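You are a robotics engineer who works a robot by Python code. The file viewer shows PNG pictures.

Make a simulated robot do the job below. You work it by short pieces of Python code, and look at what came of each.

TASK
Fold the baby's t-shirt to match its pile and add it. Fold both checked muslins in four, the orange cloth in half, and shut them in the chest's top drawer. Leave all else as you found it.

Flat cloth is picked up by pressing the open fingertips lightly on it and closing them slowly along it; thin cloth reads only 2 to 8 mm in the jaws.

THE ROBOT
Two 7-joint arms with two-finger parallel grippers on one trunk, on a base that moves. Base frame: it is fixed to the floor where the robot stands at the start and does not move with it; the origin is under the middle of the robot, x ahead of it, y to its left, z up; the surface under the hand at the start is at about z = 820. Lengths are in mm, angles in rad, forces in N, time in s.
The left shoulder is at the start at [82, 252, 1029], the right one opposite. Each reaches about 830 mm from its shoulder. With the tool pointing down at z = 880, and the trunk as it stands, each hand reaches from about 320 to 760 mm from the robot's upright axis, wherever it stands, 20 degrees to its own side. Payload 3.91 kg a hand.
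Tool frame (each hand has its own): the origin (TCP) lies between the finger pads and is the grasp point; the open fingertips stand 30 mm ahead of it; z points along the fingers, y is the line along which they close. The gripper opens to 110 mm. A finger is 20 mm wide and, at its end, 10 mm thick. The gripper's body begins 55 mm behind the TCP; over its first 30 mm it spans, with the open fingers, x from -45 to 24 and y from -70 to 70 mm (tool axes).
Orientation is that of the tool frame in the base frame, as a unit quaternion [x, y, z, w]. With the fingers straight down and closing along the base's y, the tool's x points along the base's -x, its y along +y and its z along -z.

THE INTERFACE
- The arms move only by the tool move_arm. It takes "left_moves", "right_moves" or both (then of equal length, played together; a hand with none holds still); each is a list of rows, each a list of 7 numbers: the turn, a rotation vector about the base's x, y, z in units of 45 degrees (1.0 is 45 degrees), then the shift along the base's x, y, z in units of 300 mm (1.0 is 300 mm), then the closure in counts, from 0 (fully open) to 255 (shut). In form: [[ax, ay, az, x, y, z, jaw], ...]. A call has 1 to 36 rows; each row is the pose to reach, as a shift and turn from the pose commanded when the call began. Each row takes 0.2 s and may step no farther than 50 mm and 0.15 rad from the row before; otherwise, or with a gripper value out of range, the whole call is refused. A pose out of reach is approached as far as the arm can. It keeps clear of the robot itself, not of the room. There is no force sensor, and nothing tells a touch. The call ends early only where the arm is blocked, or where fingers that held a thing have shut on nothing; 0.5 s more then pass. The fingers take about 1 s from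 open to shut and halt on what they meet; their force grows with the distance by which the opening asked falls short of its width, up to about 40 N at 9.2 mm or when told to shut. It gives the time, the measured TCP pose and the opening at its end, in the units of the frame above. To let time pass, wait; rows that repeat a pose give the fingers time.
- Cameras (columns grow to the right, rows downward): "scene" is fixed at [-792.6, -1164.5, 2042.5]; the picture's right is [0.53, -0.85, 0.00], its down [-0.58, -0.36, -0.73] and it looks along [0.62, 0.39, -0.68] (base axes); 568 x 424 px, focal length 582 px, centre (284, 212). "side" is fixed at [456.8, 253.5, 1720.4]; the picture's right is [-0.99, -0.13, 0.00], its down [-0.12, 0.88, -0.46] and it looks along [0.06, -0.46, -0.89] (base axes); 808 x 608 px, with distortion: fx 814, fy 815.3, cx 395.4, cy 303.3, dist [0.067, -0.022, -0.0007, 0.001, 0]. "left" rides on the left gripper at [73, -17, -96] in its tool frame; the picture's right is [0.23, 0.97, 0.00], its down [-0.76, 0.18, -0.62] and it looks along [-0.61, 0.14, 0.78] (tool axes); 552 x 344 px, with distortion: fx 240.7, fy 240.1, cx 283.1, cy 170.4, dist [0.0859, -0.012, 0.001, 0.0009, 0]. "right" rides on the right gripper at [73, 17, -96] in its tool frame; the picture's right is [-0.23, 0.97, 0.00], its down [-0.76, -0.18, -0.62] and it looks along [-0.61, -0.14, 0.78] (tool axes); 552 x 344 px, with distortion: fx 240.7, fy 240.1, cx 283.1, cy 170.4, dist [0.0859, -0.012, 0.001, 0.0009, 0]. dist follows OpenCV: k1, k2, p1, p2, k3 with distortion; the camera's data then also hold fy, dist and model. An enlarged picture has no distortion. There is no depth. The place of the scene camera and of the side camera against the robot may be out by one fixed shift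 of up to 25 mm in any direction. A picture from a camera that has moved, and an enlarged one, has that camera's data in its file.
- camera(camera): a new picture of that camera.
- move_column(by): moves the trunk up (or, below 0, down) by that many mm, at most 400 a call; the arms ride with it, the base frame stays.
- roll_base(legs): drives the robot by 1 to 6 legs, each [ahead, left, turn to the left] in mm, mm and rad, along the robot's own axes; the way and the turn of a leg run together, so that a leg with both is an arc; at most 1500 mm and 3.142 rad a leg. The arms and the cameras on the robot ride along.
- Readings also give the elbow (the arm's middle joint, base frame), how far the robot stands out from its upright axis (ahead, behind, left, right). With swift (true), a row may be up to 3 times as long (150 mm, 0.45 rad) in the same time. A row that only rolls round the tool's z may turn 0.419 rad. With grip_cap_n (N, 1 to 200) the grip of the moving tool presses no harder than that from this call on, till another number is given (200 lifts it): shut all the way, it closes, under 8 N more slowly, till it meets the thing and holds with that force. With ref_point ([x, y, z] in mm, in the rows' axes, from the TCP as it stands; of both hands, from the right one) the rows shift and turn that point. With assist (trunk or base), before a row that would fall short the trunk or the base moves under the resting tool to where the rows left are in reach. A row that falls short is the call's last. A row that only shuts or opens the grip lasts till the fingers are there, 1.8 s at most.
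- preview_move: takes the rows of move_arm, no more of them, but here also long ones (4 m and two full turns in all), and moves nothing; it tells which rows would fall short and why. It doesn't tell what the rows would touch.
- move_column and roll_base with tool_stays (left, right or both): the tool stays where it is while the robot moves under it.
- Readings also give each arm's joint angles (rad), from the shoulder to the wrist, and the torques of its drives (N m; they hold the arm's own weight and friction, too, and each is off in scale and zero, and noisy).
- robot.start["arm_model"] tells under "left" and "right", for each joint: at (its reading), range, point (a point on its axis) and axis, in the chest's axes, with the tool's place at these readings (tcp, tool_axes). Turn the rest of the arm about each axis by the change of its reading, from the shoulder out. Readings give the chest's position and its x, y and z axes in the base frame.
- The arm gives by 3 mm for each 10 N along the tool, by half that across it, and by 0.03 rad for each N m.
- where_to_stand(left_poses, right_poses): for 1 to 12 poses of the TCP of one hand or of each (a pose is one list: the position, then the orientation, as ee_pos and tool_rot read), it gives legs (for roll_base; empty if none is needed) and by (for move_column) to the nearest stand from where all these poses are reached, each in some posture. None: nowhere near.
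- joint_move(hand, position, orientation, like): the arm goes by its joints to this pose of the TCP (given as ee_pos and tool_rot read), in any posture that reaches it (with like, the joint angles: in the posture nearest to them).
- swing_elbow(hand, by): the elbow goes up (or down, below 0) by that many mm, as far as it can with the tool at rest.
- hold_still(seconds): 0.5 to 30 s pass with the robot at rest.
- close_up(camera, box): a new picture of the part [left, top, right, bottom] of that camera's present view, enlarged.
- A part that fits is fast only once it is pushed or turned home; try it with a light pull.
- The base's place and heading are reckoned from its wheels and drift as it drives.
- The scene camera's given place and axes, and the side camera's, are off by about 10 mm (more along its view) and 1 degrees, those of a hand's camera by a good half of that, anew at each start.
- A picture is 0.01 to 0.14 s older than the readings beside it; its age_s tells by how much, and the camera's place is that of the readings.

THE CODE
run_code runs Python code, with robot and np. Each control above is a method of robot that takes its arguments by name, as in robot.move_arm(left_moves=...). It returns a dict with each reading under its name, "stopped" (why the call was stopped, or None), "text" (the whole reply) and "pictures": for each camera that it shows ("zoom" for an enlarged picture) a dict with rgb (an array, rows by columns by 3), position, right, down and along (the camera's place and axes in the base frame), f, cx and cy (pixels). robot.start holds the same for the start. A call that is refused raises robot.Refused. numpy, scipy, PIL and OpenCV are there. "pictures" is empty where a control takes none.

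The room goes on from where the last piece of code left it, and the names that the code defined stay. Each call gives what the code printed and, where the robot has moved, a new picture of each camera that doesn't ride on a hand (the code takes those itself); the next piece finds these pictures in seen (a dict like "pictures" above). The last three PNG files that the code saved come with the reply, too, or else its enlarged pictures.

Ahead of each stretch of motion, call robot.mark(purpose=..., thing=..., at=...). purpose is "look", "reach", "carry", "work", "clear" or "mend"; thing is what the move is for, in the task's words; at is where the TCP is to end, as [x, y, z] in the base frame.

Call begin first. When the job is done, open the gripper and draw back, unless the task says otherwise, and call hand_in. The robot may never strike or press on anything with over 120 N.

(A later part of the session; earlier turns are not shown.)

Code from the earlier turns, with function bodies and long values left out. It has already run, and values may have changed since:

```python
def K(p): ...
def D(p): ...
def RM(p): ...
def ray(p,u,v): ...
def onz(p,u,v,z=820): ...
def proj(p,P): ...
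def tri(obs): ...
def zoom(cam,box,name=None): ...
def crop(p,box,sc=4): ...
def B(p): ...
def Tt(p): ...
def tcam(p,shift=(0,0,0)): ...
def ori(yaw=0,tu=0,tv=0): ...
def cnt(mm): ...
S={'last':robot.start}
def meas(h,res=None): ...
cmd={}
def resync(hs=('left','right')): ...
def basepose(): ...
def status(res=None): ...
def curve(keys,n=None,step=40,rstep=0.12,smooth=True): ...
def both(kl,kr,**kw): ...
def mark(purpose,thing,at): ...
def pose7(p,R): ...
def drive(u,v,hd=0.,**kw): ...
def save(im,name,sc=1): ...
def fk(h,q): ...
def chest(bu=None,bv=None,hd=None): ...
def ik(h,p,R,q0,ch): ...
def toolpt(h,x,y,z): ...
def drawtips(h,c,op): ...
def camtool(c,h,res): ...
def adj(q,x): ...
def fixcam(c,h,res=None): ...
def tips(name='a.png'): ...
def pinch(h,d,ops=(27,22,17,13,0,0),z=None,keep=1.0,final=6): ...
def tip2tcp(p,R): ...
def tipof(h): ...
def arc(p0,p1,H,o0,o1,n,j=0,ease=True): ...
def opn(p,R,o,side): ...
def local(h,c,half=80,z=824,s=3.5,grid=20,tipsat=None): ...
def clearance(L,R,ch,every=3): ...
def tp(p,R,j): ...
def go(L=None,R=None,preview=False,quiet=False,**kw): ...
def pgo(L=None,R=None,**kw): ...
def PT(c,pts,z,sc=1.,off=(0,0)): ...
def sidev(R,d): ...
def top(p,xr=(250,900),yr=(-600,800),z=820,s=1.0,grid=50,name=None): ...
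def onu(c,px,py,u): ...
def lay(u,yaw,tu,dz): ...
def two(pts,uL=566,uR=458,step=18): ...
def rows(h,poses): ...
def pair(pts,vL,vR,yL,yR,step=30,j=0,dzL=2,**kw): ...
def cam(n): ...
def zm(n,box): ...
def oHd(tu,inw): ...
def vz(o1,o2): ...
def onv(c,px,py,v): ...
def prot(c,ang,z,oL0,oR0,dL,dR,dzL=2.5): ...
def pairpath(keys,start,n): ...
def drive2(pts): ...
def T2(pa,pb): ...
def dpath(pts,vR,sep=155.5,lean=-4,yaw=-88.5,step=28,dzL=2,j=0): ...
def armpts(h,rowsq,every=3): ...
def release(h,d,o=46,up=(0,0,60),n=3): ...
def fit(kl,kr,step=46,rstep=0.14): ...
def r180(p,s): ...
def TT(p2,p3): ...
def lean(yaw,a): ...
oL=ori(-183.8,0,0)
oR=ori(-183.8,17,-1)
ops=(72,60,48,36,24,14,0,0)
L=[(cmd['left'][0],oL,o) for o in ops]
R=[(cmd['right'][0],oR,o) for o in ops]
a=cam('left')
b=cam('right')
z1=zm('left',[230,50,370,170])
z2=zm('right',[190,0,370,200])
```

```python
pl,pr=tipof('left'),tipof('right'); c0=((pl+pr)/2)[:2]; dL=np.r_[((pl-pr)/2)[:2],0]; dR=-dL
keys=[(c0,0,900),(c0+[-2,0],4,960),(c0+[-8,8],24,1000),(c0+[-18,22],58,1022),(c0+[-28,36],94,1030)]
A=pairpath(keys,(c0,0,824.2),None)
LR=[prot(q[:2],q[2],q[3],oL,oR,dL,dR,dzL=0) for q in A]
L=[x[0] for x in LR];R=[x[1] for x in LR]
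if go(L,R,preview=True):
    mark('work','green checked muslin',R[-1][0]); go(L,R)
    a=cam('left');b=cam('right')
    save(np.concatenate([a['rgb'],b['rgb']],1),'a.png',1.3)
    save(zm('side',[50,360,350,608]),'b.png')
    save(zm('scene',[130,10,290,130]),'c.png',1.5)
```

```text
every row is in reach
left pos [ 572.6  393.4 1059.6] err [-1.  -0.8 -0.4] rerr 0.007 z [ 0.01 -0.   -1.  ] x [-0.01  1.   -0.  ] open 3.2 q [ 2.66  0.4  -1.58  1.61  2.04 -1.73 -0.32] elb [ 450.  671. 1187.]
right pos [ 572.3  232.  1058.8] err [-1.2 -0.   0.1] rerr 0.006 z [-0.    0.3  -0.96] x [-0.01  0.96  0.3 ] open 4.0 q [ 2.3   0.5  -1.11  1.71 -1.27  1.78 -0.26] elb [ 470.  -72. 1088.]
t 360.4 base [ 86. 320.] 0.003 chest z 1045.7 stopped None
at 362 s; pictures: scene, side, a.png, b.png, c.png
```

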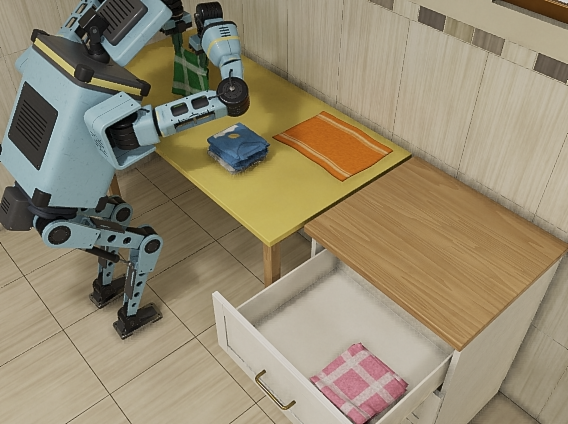

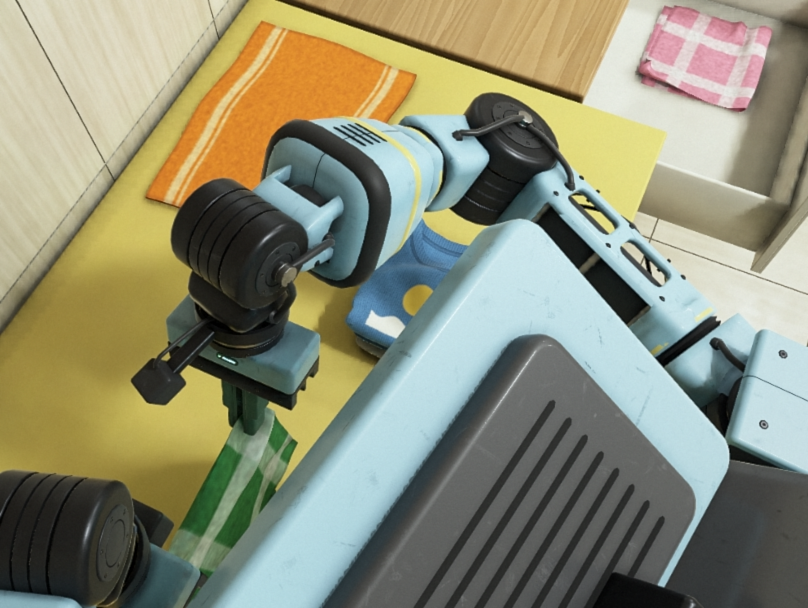

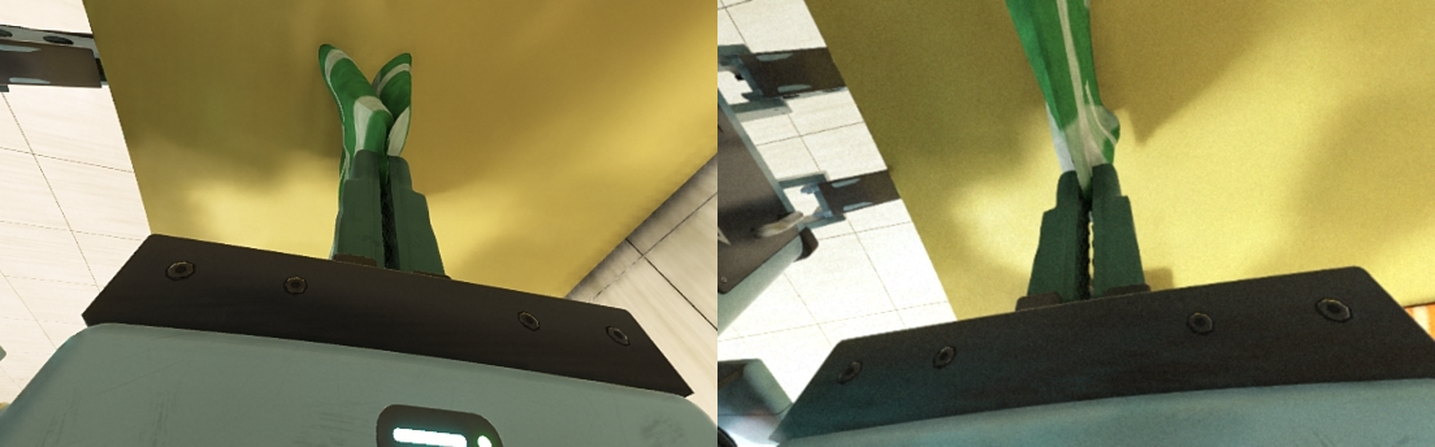

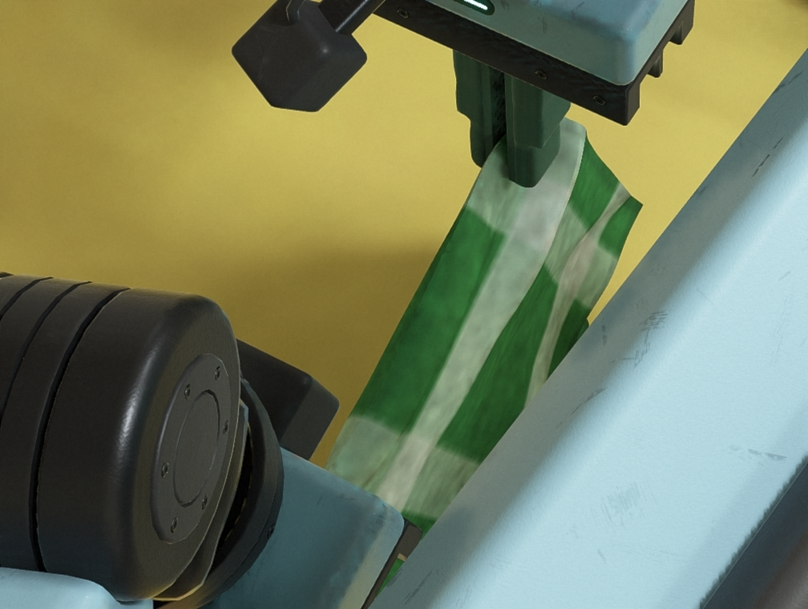

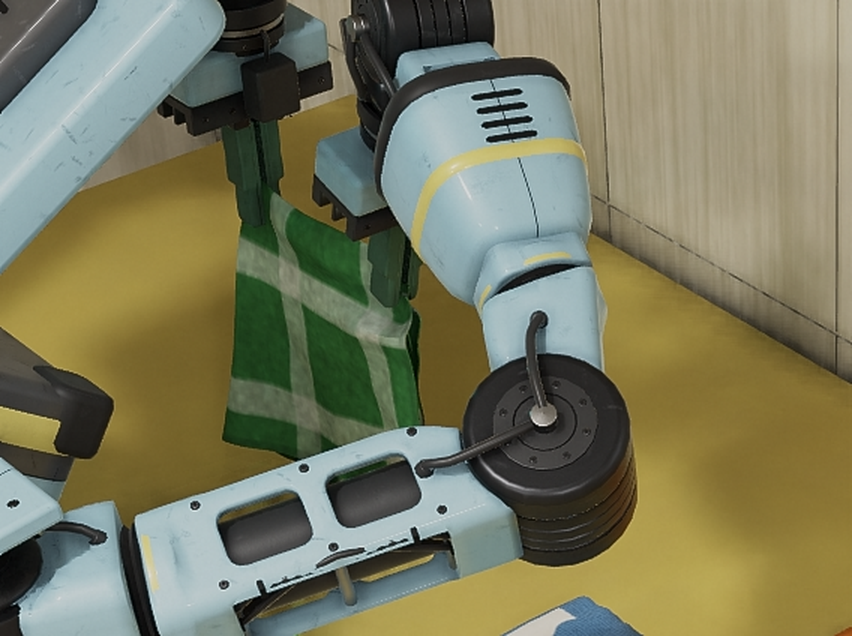

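```python
mark('carry','green checked muslin',[240,-683,1058])
drive2([(-245,60),(-245,-596)])
print(tipof('left'),tipof('right'))
a=cam('left');b=cam('right')
save(np.concatenate([a['rgb'],b['rgb']],1),'a.png',1.4)
sc=zm('scene',[250,180,420,330]); save(sc,'c.png',1.5)
sd=zm('side',[600,0,808,200]); save(sd,'b.png')
```

```text
left pos [ 242.7 -512.6 1059.5] err [0. 0. 0.] rerr 0.000 z [ 0.01 -0.   -1.  ] x [-0.  1. -0.] open 3.2 q [ 2.66  0.4  -1.58  1.61  2.04 -1.73 -0.32] elb [ 120. -235. 1187.]
right pos [ 242.8 -674.3 1058.8] err [0. 0. 0.] rerr 0.000 z [-0.    0.3  -0.96] x [-0.    0.96  0.3 ] open 4.0 q [ 2.3   0.51 -1.11  1.71 -1.27  1.78 -0.26] elb [ 140. -979. 1088.]
t 370.5 base [-244. -590.] 0.0 chest z 1045.6 stopped None
[ 242.89156294 -512.68871794 1029.50059927] [ 242.64236428 -665.4047935  1030.14735806]
at 371 s; pictures: scene, side, a.png, c.png, b.png
```

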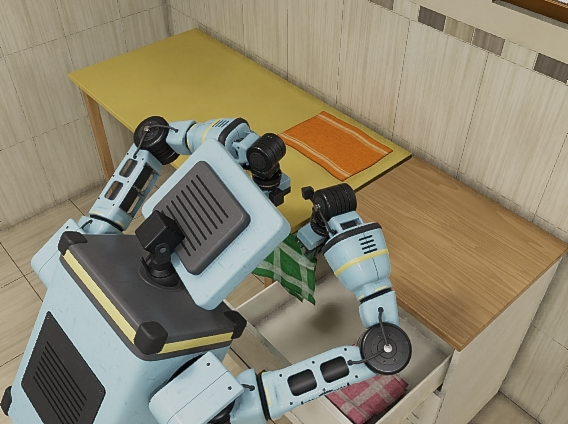

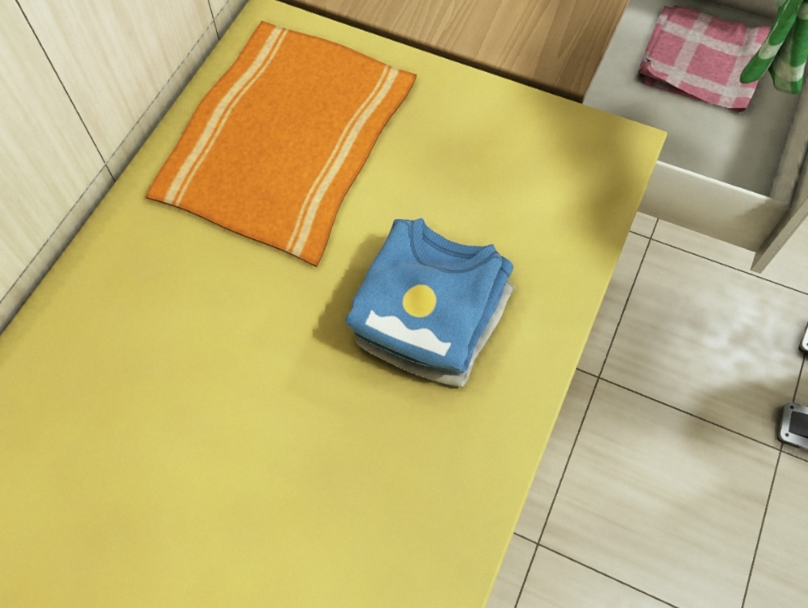

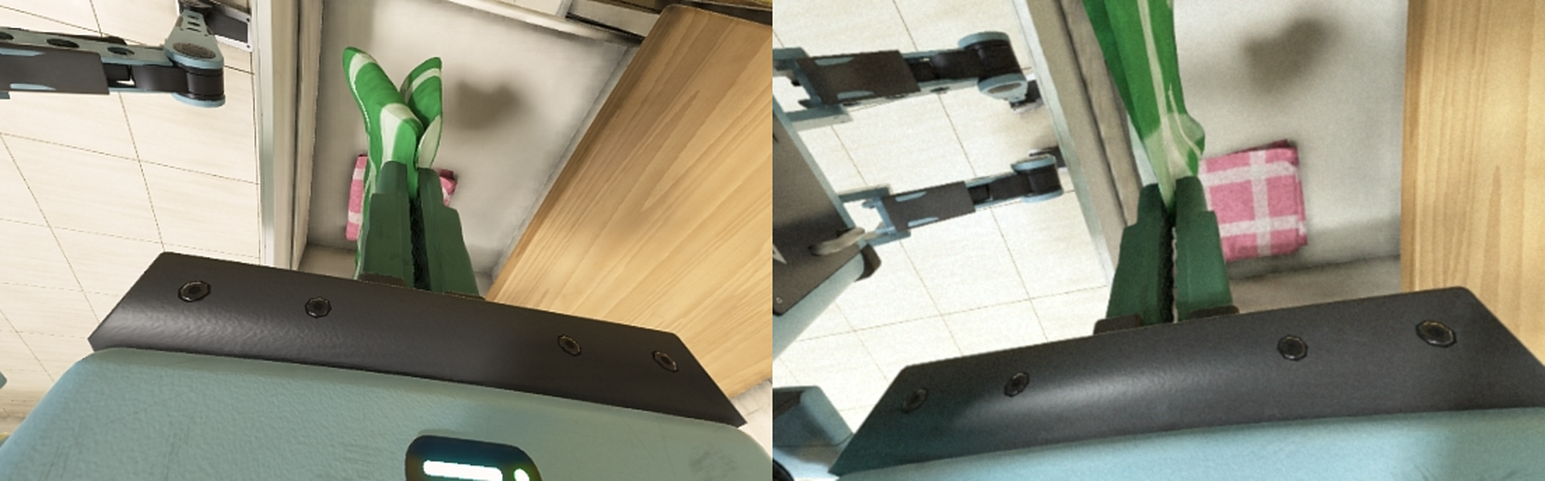

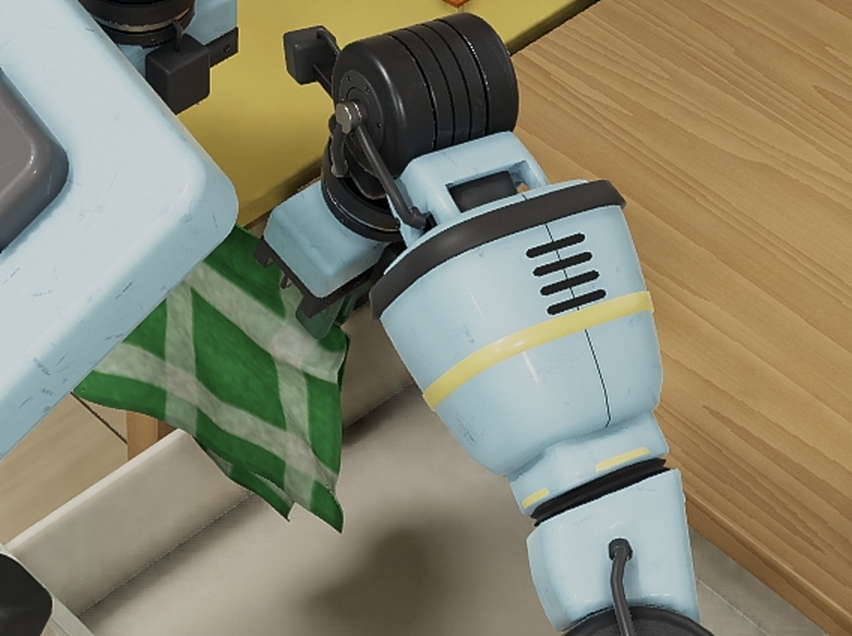

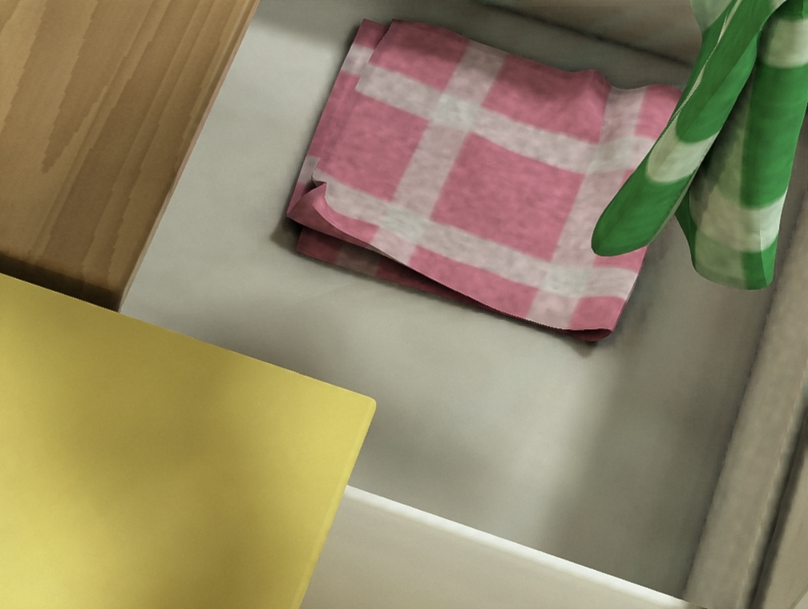

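```python
print('far corner',tri([(a,440/1.4,57/1.4),(sd,595,245)]))
print('near corner',tri([(a,346/1.4,47/1.4),(sd,770,287)]))
top(a,xr=(80,600),yr=(-1000,-400),z=580,s=1.5,grid=50,name='a.png')
top(b,xr=(80,600),yr=(-1000,-400),z=583,s=1.5,grid=50,name='b.png')
z1=zm('left',[220,0,480,120]); save(z1,'c.png',2)
for z in(680,690,700): print(z,onz(sd,350,490,z).round(),onz(sd,680,603,z).round())
```

```text
far corner (array([ 262.91152322, -483.64160424,  887.51018128]), [3.7819274594399976, 3.781927459439936])
near corner (array([ 192.39699101, -493.80691718,  883.74224324]), [7.849463533371272, 7.849463533371312])
680 [ 310. -487.  680.] [ 140. -487.  680.]
690 [ 310. -479.  690.] [ 142. -478.  690.]
700 [ 311. -470.  700.] [ 145. -470.  700.]
at 371 s; pictures: a.png, b.png, c.png
```

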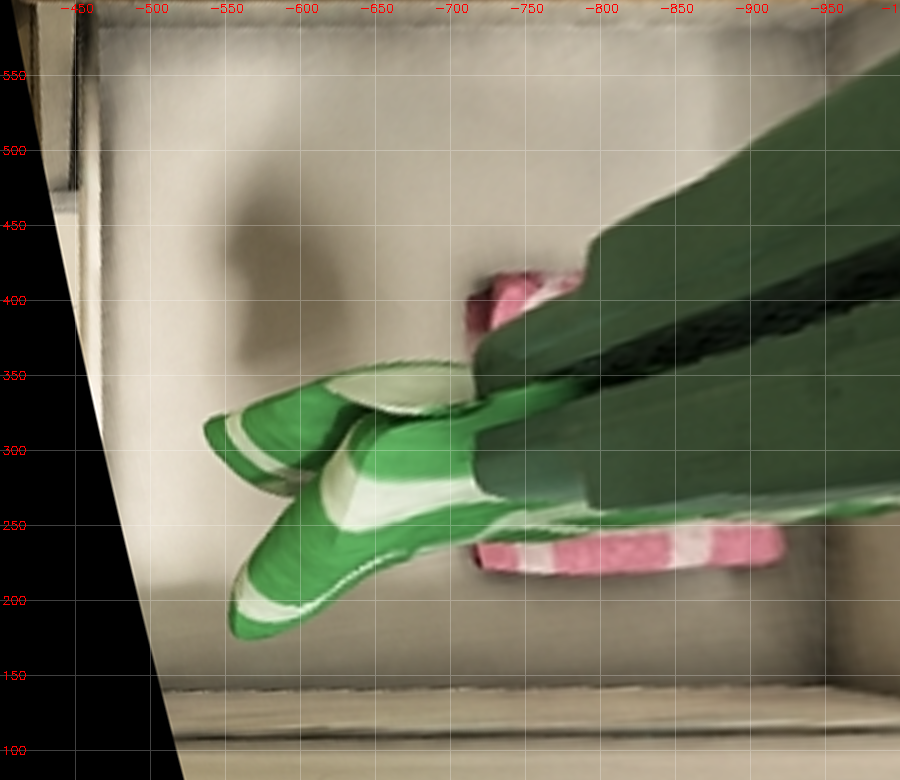

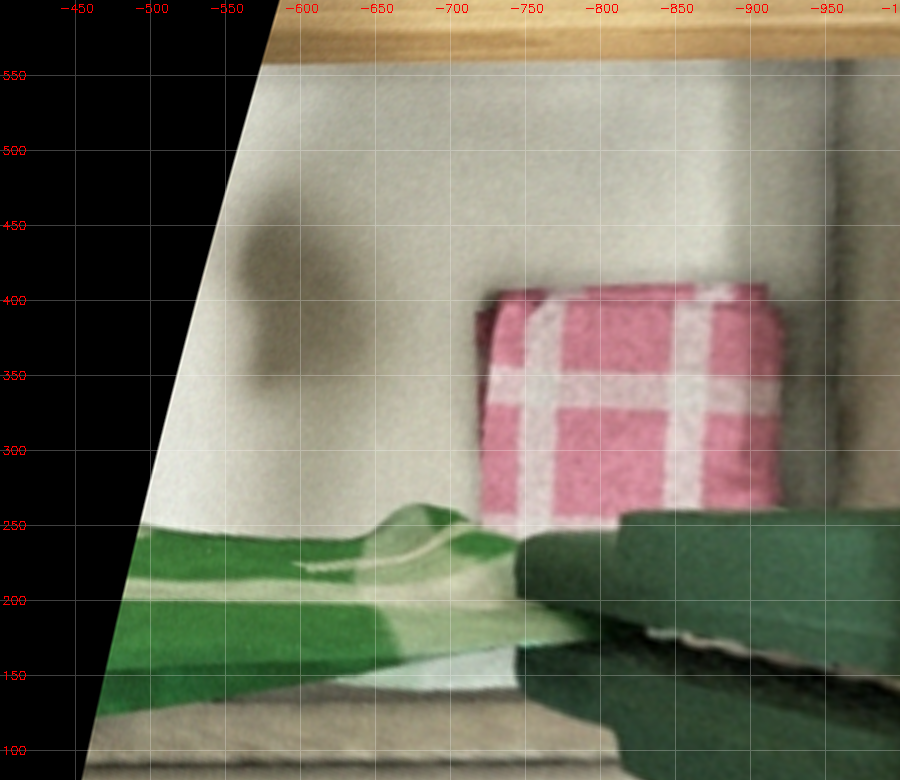

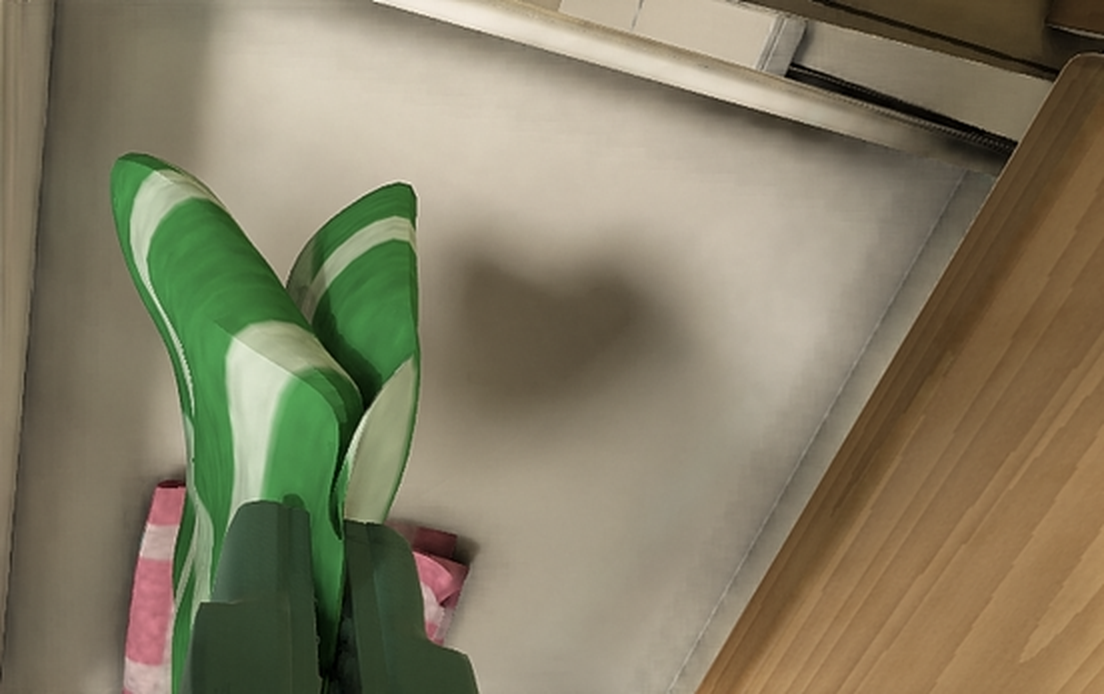

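```python
OBS={'table':((320,-415,790),(955,850,820)),'chesttop':((445,-1000,790),(960,-435,823)),'panel':((90,-990,560),(112,-448,792)),
'fwall':((110,-975,560),(138,-452,700)),'lwall':((110,-468,560),(580,-452,702)),'rwall':((110,-978,560),(580,-960,702)),'chestL':((460,-450,0),(960,-432,800)),'chestR':((460,-1000,0),(960,-980,800)),'pile':((430,-140,820),(590,50,878))}
def bdist(p,box): 
    lo,hi=map(np.array,box); return np.linalg.norm(np.maximum(np.maximum(lo-p,p-hi),0))
def clear(h,X,obs=OBS,show=True):
    q=np.array(S['last'][h+'_joint angles']); ch=chest(); c,C=ch; best={}
    for i,(p,Rr,j) in enumerate(X):
        q,e=ik(h,p,Rr,q,ch); W=[c+C@x for x in fk(h,q)[2]]; d=(W[4]-W[5]); d/=np.linalg.norm(d)
        sp=[('j6',W[5],62),('fat',W[5]+95*d,74),('fore',W[5]+150*d,63),('j5',W[4],52),('elb',W[3],72),('j7',W[6],48),
            ('cam',p+Rr.apply([73,-17 if h=='left' else 17,-96]),22)]
        sp+=[('body',p+Rr.apply([x,y,z]),2) for x in(-45,24) for y in(-70,70) for z in(-55,-110)]
        for n,pt,r in sp:
            for k,bx in obs.items():
                dd=bdist(pt,bx)-r
                if dd<best.get((n,k),(45,))[0]: best[(n,k)]=(round(dd),i)
    if show: print(h,sorted([(v,k) for k,v in best.items()]))
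    return best
def gpath(pts,vL,vR,step=20,start=None):
    s=start or cmd
    kl=[s['left']]+[tp([u+1,vL,z+2],ori(-90,tu,lL),0) for u,z,tu,lL,lR in pts]
    kr=[s['right']]+[tp([u,vR,z],ori(-90,tu,lR),0) for u,z,tu,lL,lR in pts]
    return both(kl,kr,step=step)
L1,R1=gpath([(212,880,-12,0,17),(197,764,-24,0,17)],-518,-671,step=36)
L2,R2=gpath([(225,738,-24,1,17),(265,715,-20,5,18),(310,685,-9,11,20),(355,640,3,17,23),(400,594,12,20,25)],-518,-671,start={'left':L1[-1],'right':R1[-1]})
go(L1+L2,R1+R2,preview=True); clear('left',L1+L2); clear('right',R1+R2); print(len(L1),len(L2))
```

```text
every row is in reach
left [((17, 20), ('cam', 'lwall')), ((24, 18), ('body', 'chesttop')), ((27, 20), ('j6', 'chesttop')), ((32, 13), ('cam', 'table')), ((40, 19), ('j7', 'chesttop')), ((45, 19), ('fat', 'table'))]
right [((9, 20), ('elb', 'panel')), ((26, 17), ('body', 'chesttop')), ((27, 20), ('j6', 'chesttop')), ((43, 19), ('j7', 'chesttop'))]
8 13
at 371 s; pictures: scene, side
```

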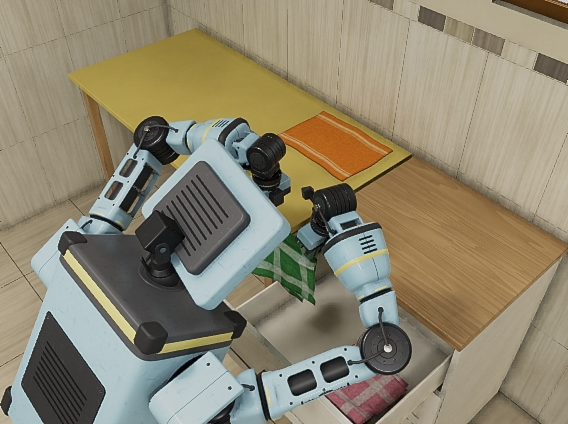

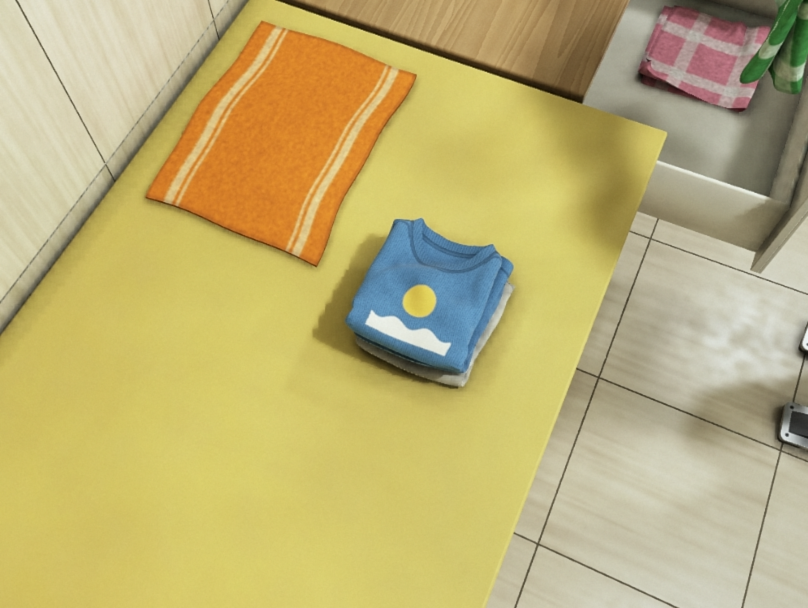

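```python
mark('carry','green checked muslin',[395,-682,622]); go(L1,R1)
a=cam('left');b=cam('right')
save(np.concatenate([a['rgb'],b['rgb']],1),'a.png',1.4)
sc=zm('scene',[220,250,390,400]); save(sc,'c.png',1.5)
sd=zm('side',[660,60,808,220]); save(sd,'b.png')
L2,R2=gpath([(225,738,-24,1,17),(265,715,-20,5,17),(310,685,-9,11,18),(355,640,3,16,19),(400,594,12,18,20)],-518,-671)
go(L2,R2,preview=True); clear('left',L2); clear('right',R2); armpts('right',R2,12)
```

```text
left pos [ 211.1 -518.2  793.4] err [ 0.9 -0.2 -0. ] rerr 0.005 z [-0.4  -0.   -0.91] x [ 0.  1. -0.] open 3.2 q [ 2.18  0.37 -1.8   1.61  1.97 -1.5  -0.4 ] elb [ 161. -244. 1035.]
right pos [ 209.1 -679.5  789.6] err [ 0.  -0.  -0.5] rerr 0.002 z [-0.4   0.28 -0.87] x [0.06 0.96 0.28] open 4.0 q [ 1.79  0.56 -1.32  1.72 -1.37  1.58 -0.44] elb [ 121. -994.  936.]
t 373.6 base [-244. -590.] 0.0 chest z 1047.0 stopped None
every row is in reach
left [((13, 12), ('cam', 'lwall')), ((23, 10), ('body', 'chesttop')), ((27, 12), ('j6', 'chesttop')), ((32, 5), ('cam', 'table')), ((39, 11), ('fat', 'table')), ((39, 11), ('j7', 'chesttop')), ((40, 12), ('fore', 'table'))]
right [((16, 12), ('elb', 'panel')), ((26, 9), ('body', 'chesttop')), ((28, 12), ('j6', 'chesttop')), ((42, 11), ('j7', 'chesttop'))]
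right 0 tip [ 211. -671.  750.] elb [ 123. -987.  931.] j5 [ 196. -915.  928.] j6 [ 299. -733.  942.] j7 [ 277. -718.  894.] e 0.0
right 12 tip [ 400. -671.  594.] elb [ 123. -930.  880.] j5 [ 208. -886.  845.] j6 [ 355. -746.  796.] j7 [ 366. -727.  746.] e 0.0
at 374 s; pictures: scene, side, a.png, c.png, b.png
```

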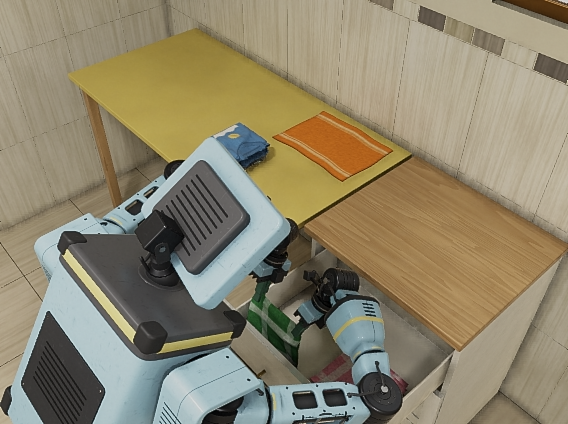

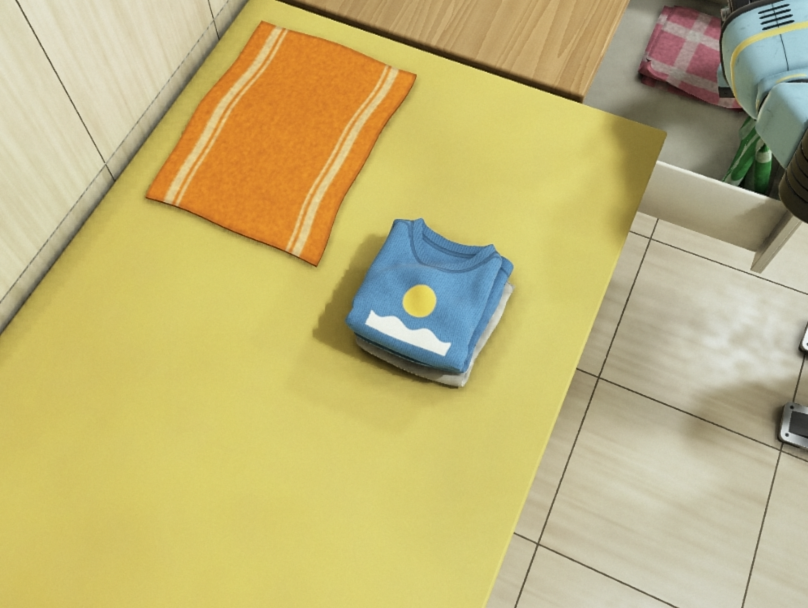

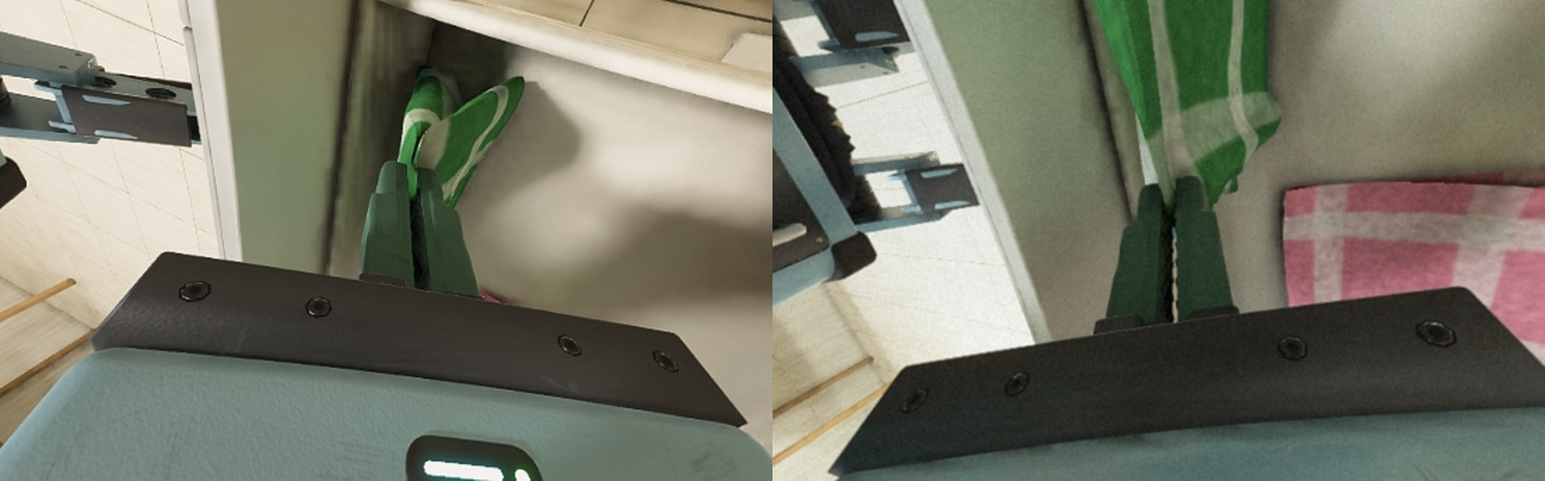

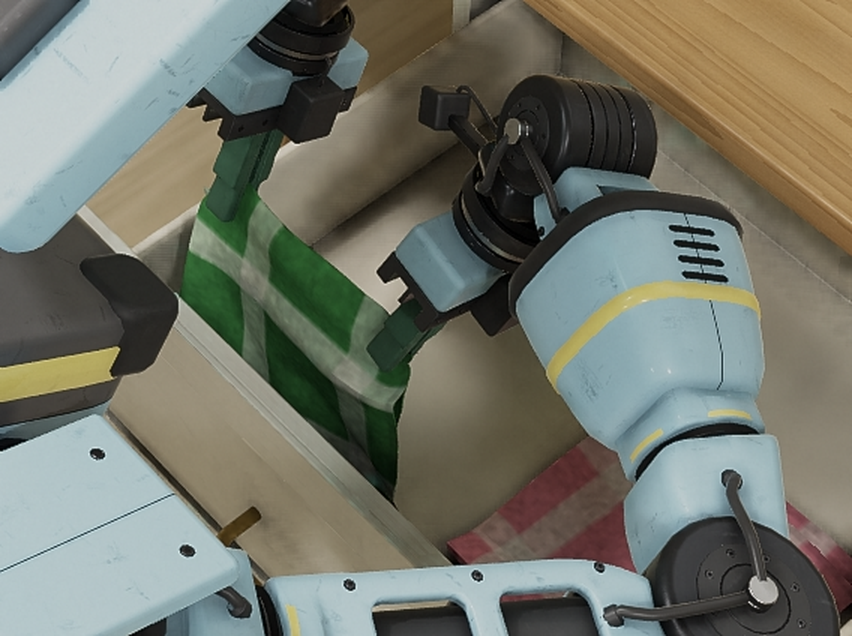

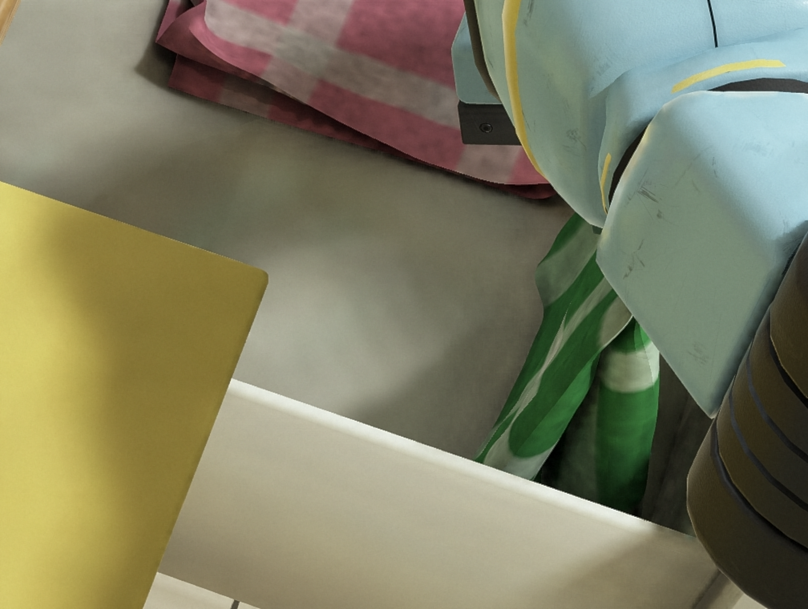

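```python
go(L2,R2)
a=cam('left');b=cam('right')
save(np.concatenate([a['rgb'],b['rgb']],1),'a.png',1.4)
sc=zm('scene',[240,260,390,400]); save(sc,'c.png',1.7)
sd=zm('side',[610,50,808,210]); save(sd,'b.png')
```

```text
left pos [ 396.2 -528.1  626.8] err [ 1.4 -0.9  2.9] rerr 0.003 z [ 0.2   0.3  -0.93] x [-0.03  0.95  0.3 ] open 3.2 q [ 1.92 -0.11 -2.08  0.74  1.39 -1.2  -0.55] elb [ 156. -399.  944.]
right pos [ 394.3 -682.   621.6] err [ 0.4 -0.8  0.1] rerr 0.001 z [ 0.2   0.34 -0.92] x [-0.04  0.94  0.34] open 4.0 q [ 1.63  0.36 -1.39  1.11 -1.88  0.96 -0.87] elb [ 122. -930.  877.]
t 377.0 base [-244. -590.] 0.0 chest z 1046.2 stopped None
at 377 s; pictures: scene, side, a.png, c.png, b.png
```

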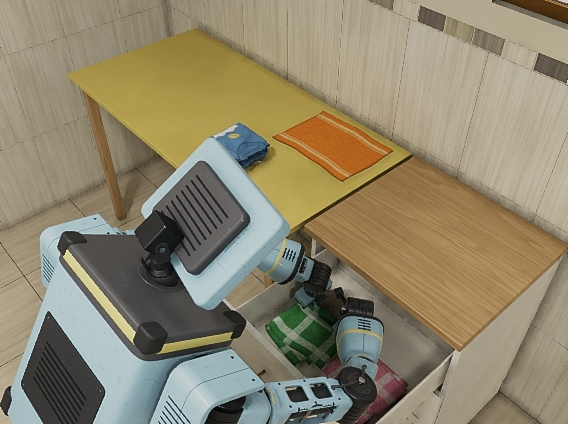

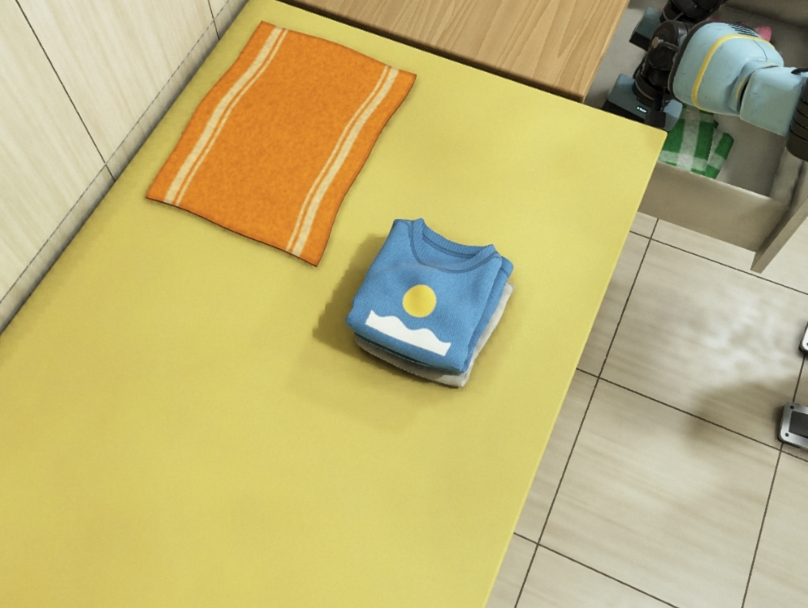

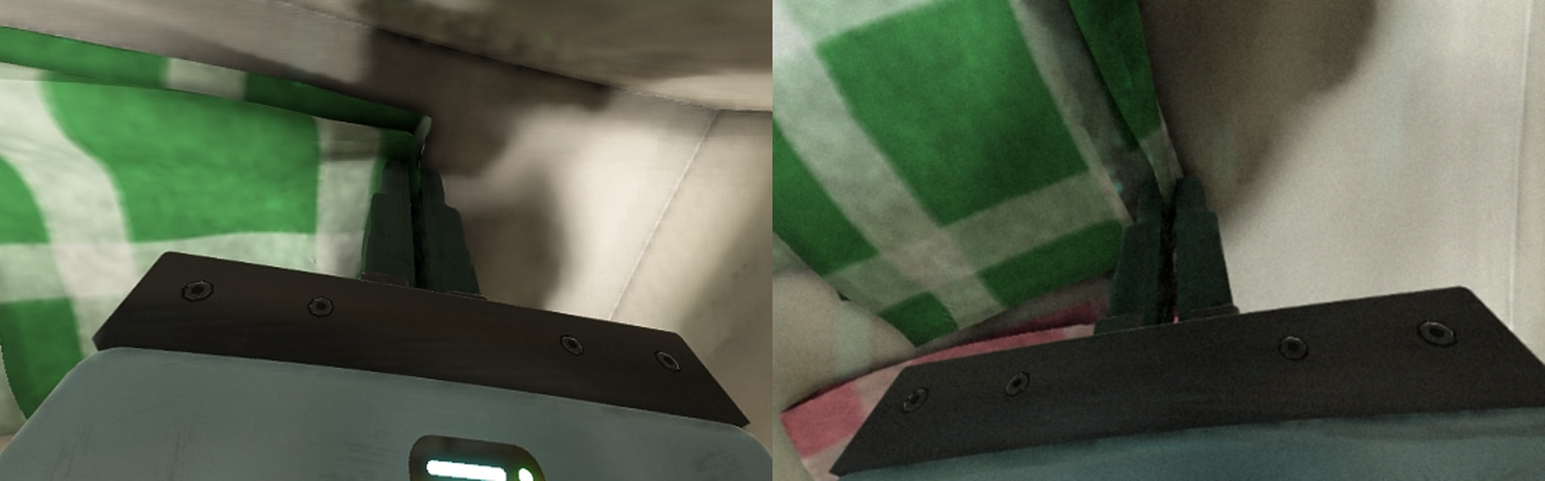

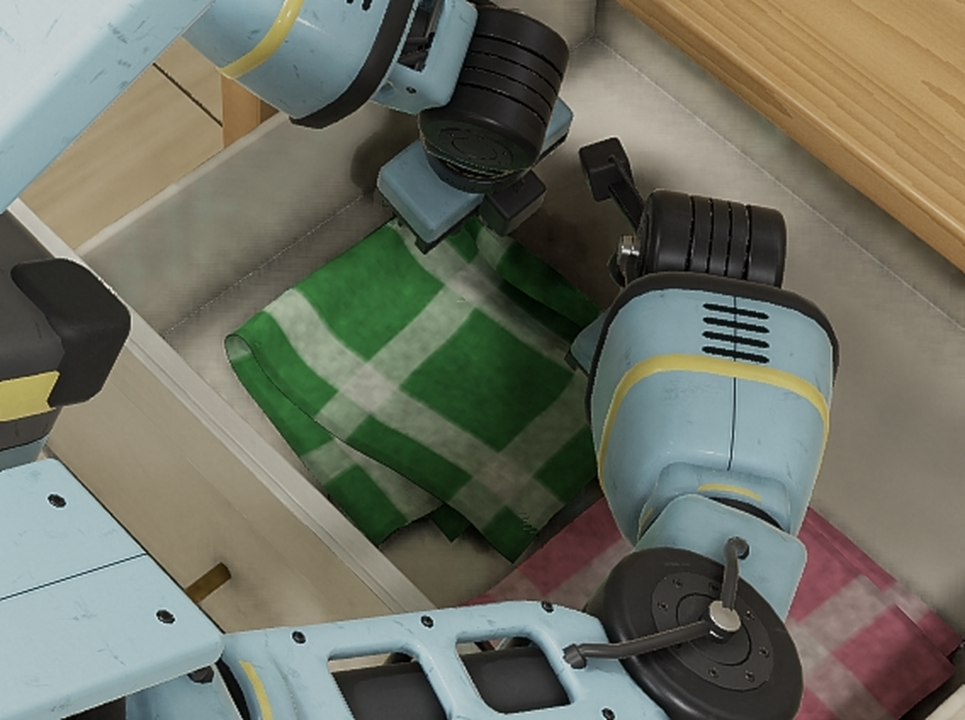

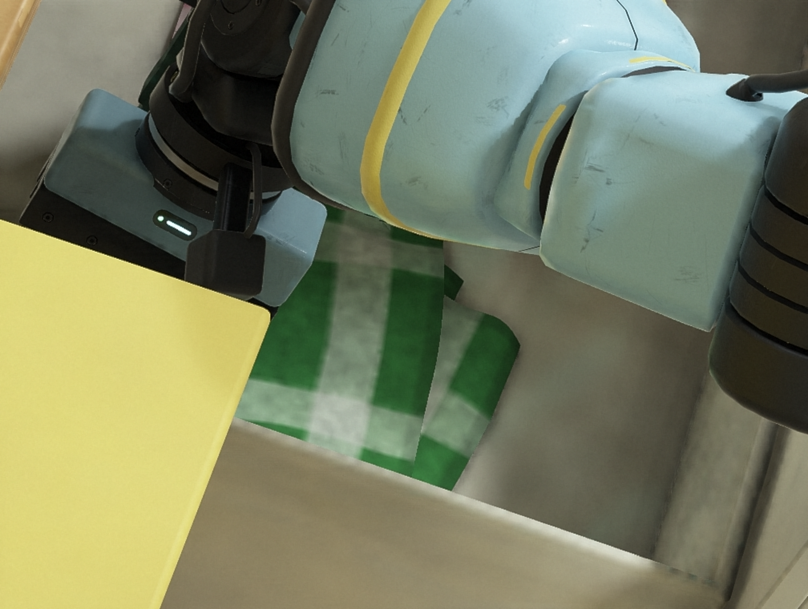

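```python
sc=zm('scene',[255,290,355,375]); save(sc,'a.png',2)
top(sc,xr=(150,470),yr=(-760,-440),z=586,s=2.6,grid=20,name='b.png')
save(zm('right',[0,100,280,300]),'c.png',1.8)
```

```text
at 377 s; pictures: a.png, b.png, c.png
```

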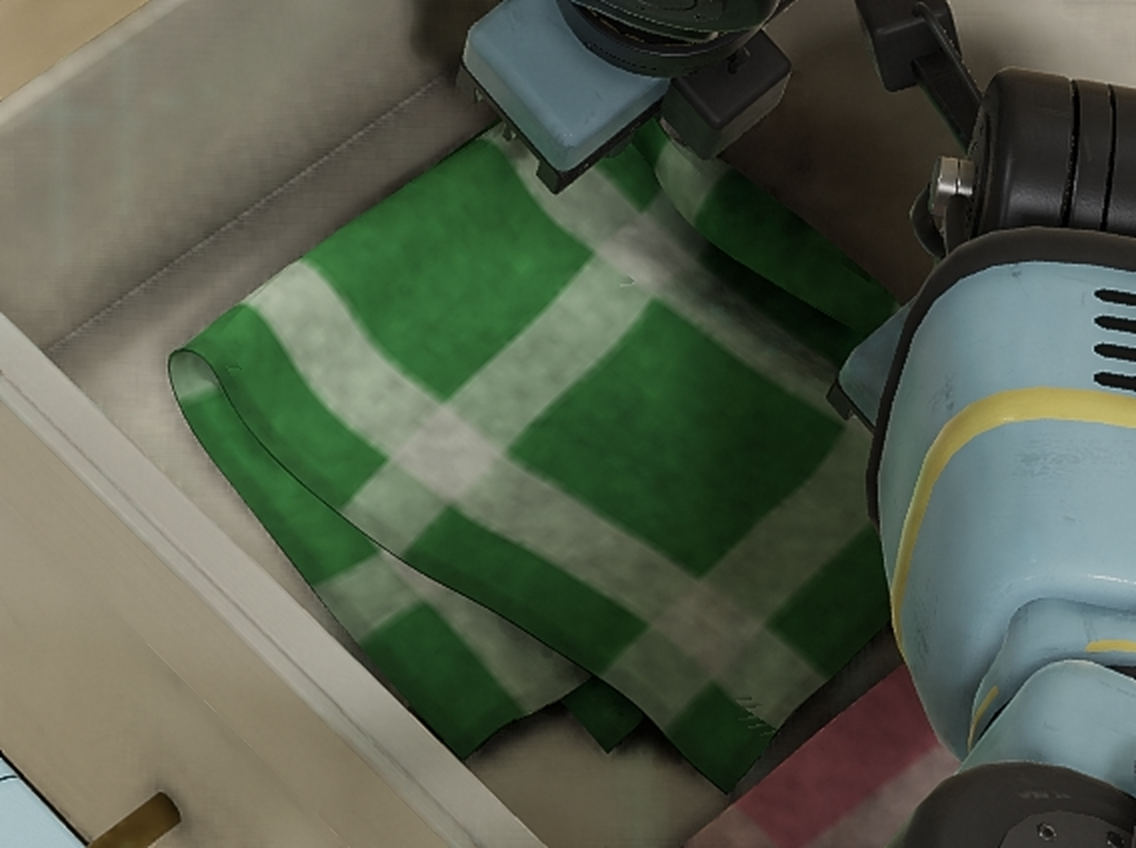

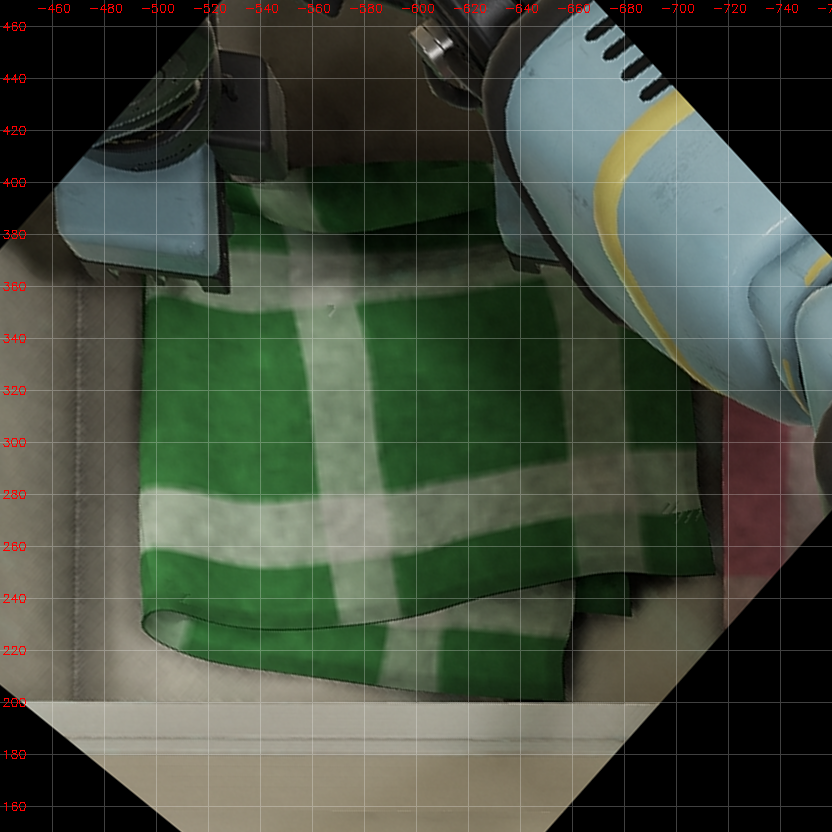

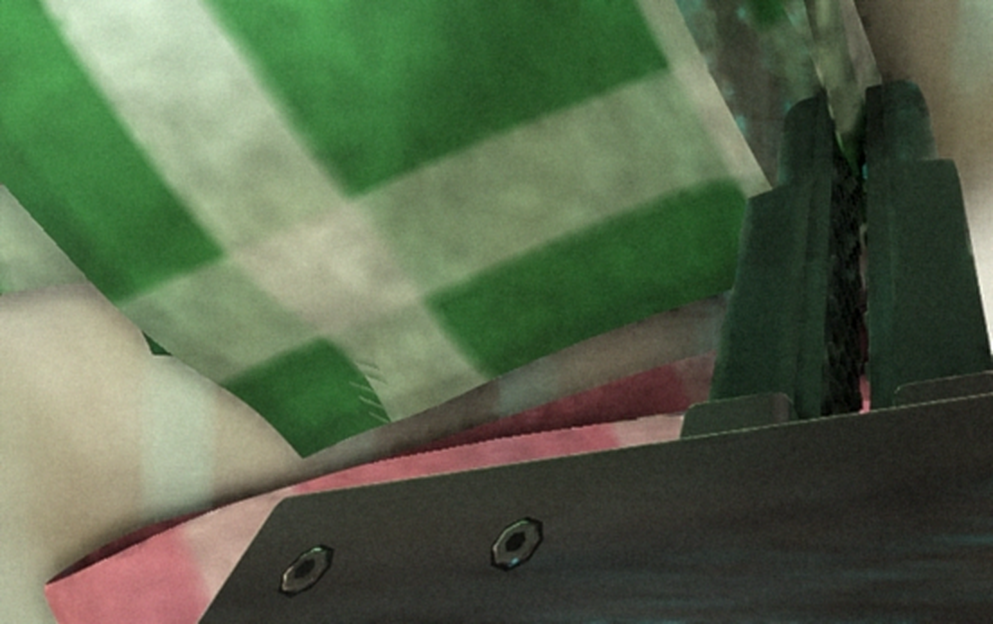

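```python
oq=ori(-90,17,18)
p,Rr,_=cmd['right']; t0=tipof('right')
R=[tp(t0+[5,0,1],ori(-90,14,19),16),tp(t0+[11,0,2],oq,30),tp(t0+[11,0,2],oq,30)]
R+=curve([R[-1],tp(t0+[-3,-3,40],oq,30),tp([330,-690,660],ori(-90,10,12),30),tp([275,-700,645],ori(-90,4,8),30)],step=28)
L=[(cmd['left'][0]+[0,0,2.5],cmd['left'][1],0)]
clear('right',R+[tp([265,-700,583],ori(-90,2,8),30),tp([225,-668,590],ori(-90,2,8),30)])
if go(L,R,preview=True):
    mark('mend','green checked muslin',[265,-704,613]); go(L,R)
    b=cam('right'); save(b,'a.png',1.8)
    top(b,xr=(170,440),yr=(-780,-560),z=584,s=3.2,grid=20,name='b.png')
    sc=zm('scene',[255,290,375,395]); save(sc,'c.png',1.8)
```

```text
right [((8, 10), ('elb', 'panel')), ((8, 10), ('fat', 'panel')), ((8, 10), ('fore', 'panel')), ((12, 10), ('body', 'fwall')), ((12, 10), ('j5', 'panel')), ((18, 3), ('body', 'chesttop')), ((30, 0), ('j6', 'chesttop')), ((36, 10), ('body', 'panel')), ((43, 0), ('j7', 'chesttop')), ((44, 10), ('j6', 'panel'))]
right hand would fall short: row 4, 5, 6, 7, 8, 9 (row 4: the arm would meet the other arm; short by 5.0 mm and 0.0 rad; another posture of the arm reaches the last pose; with assist the robot looks for a place from which the rows are in reach)
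at 377 s; pictures: scene, side
```

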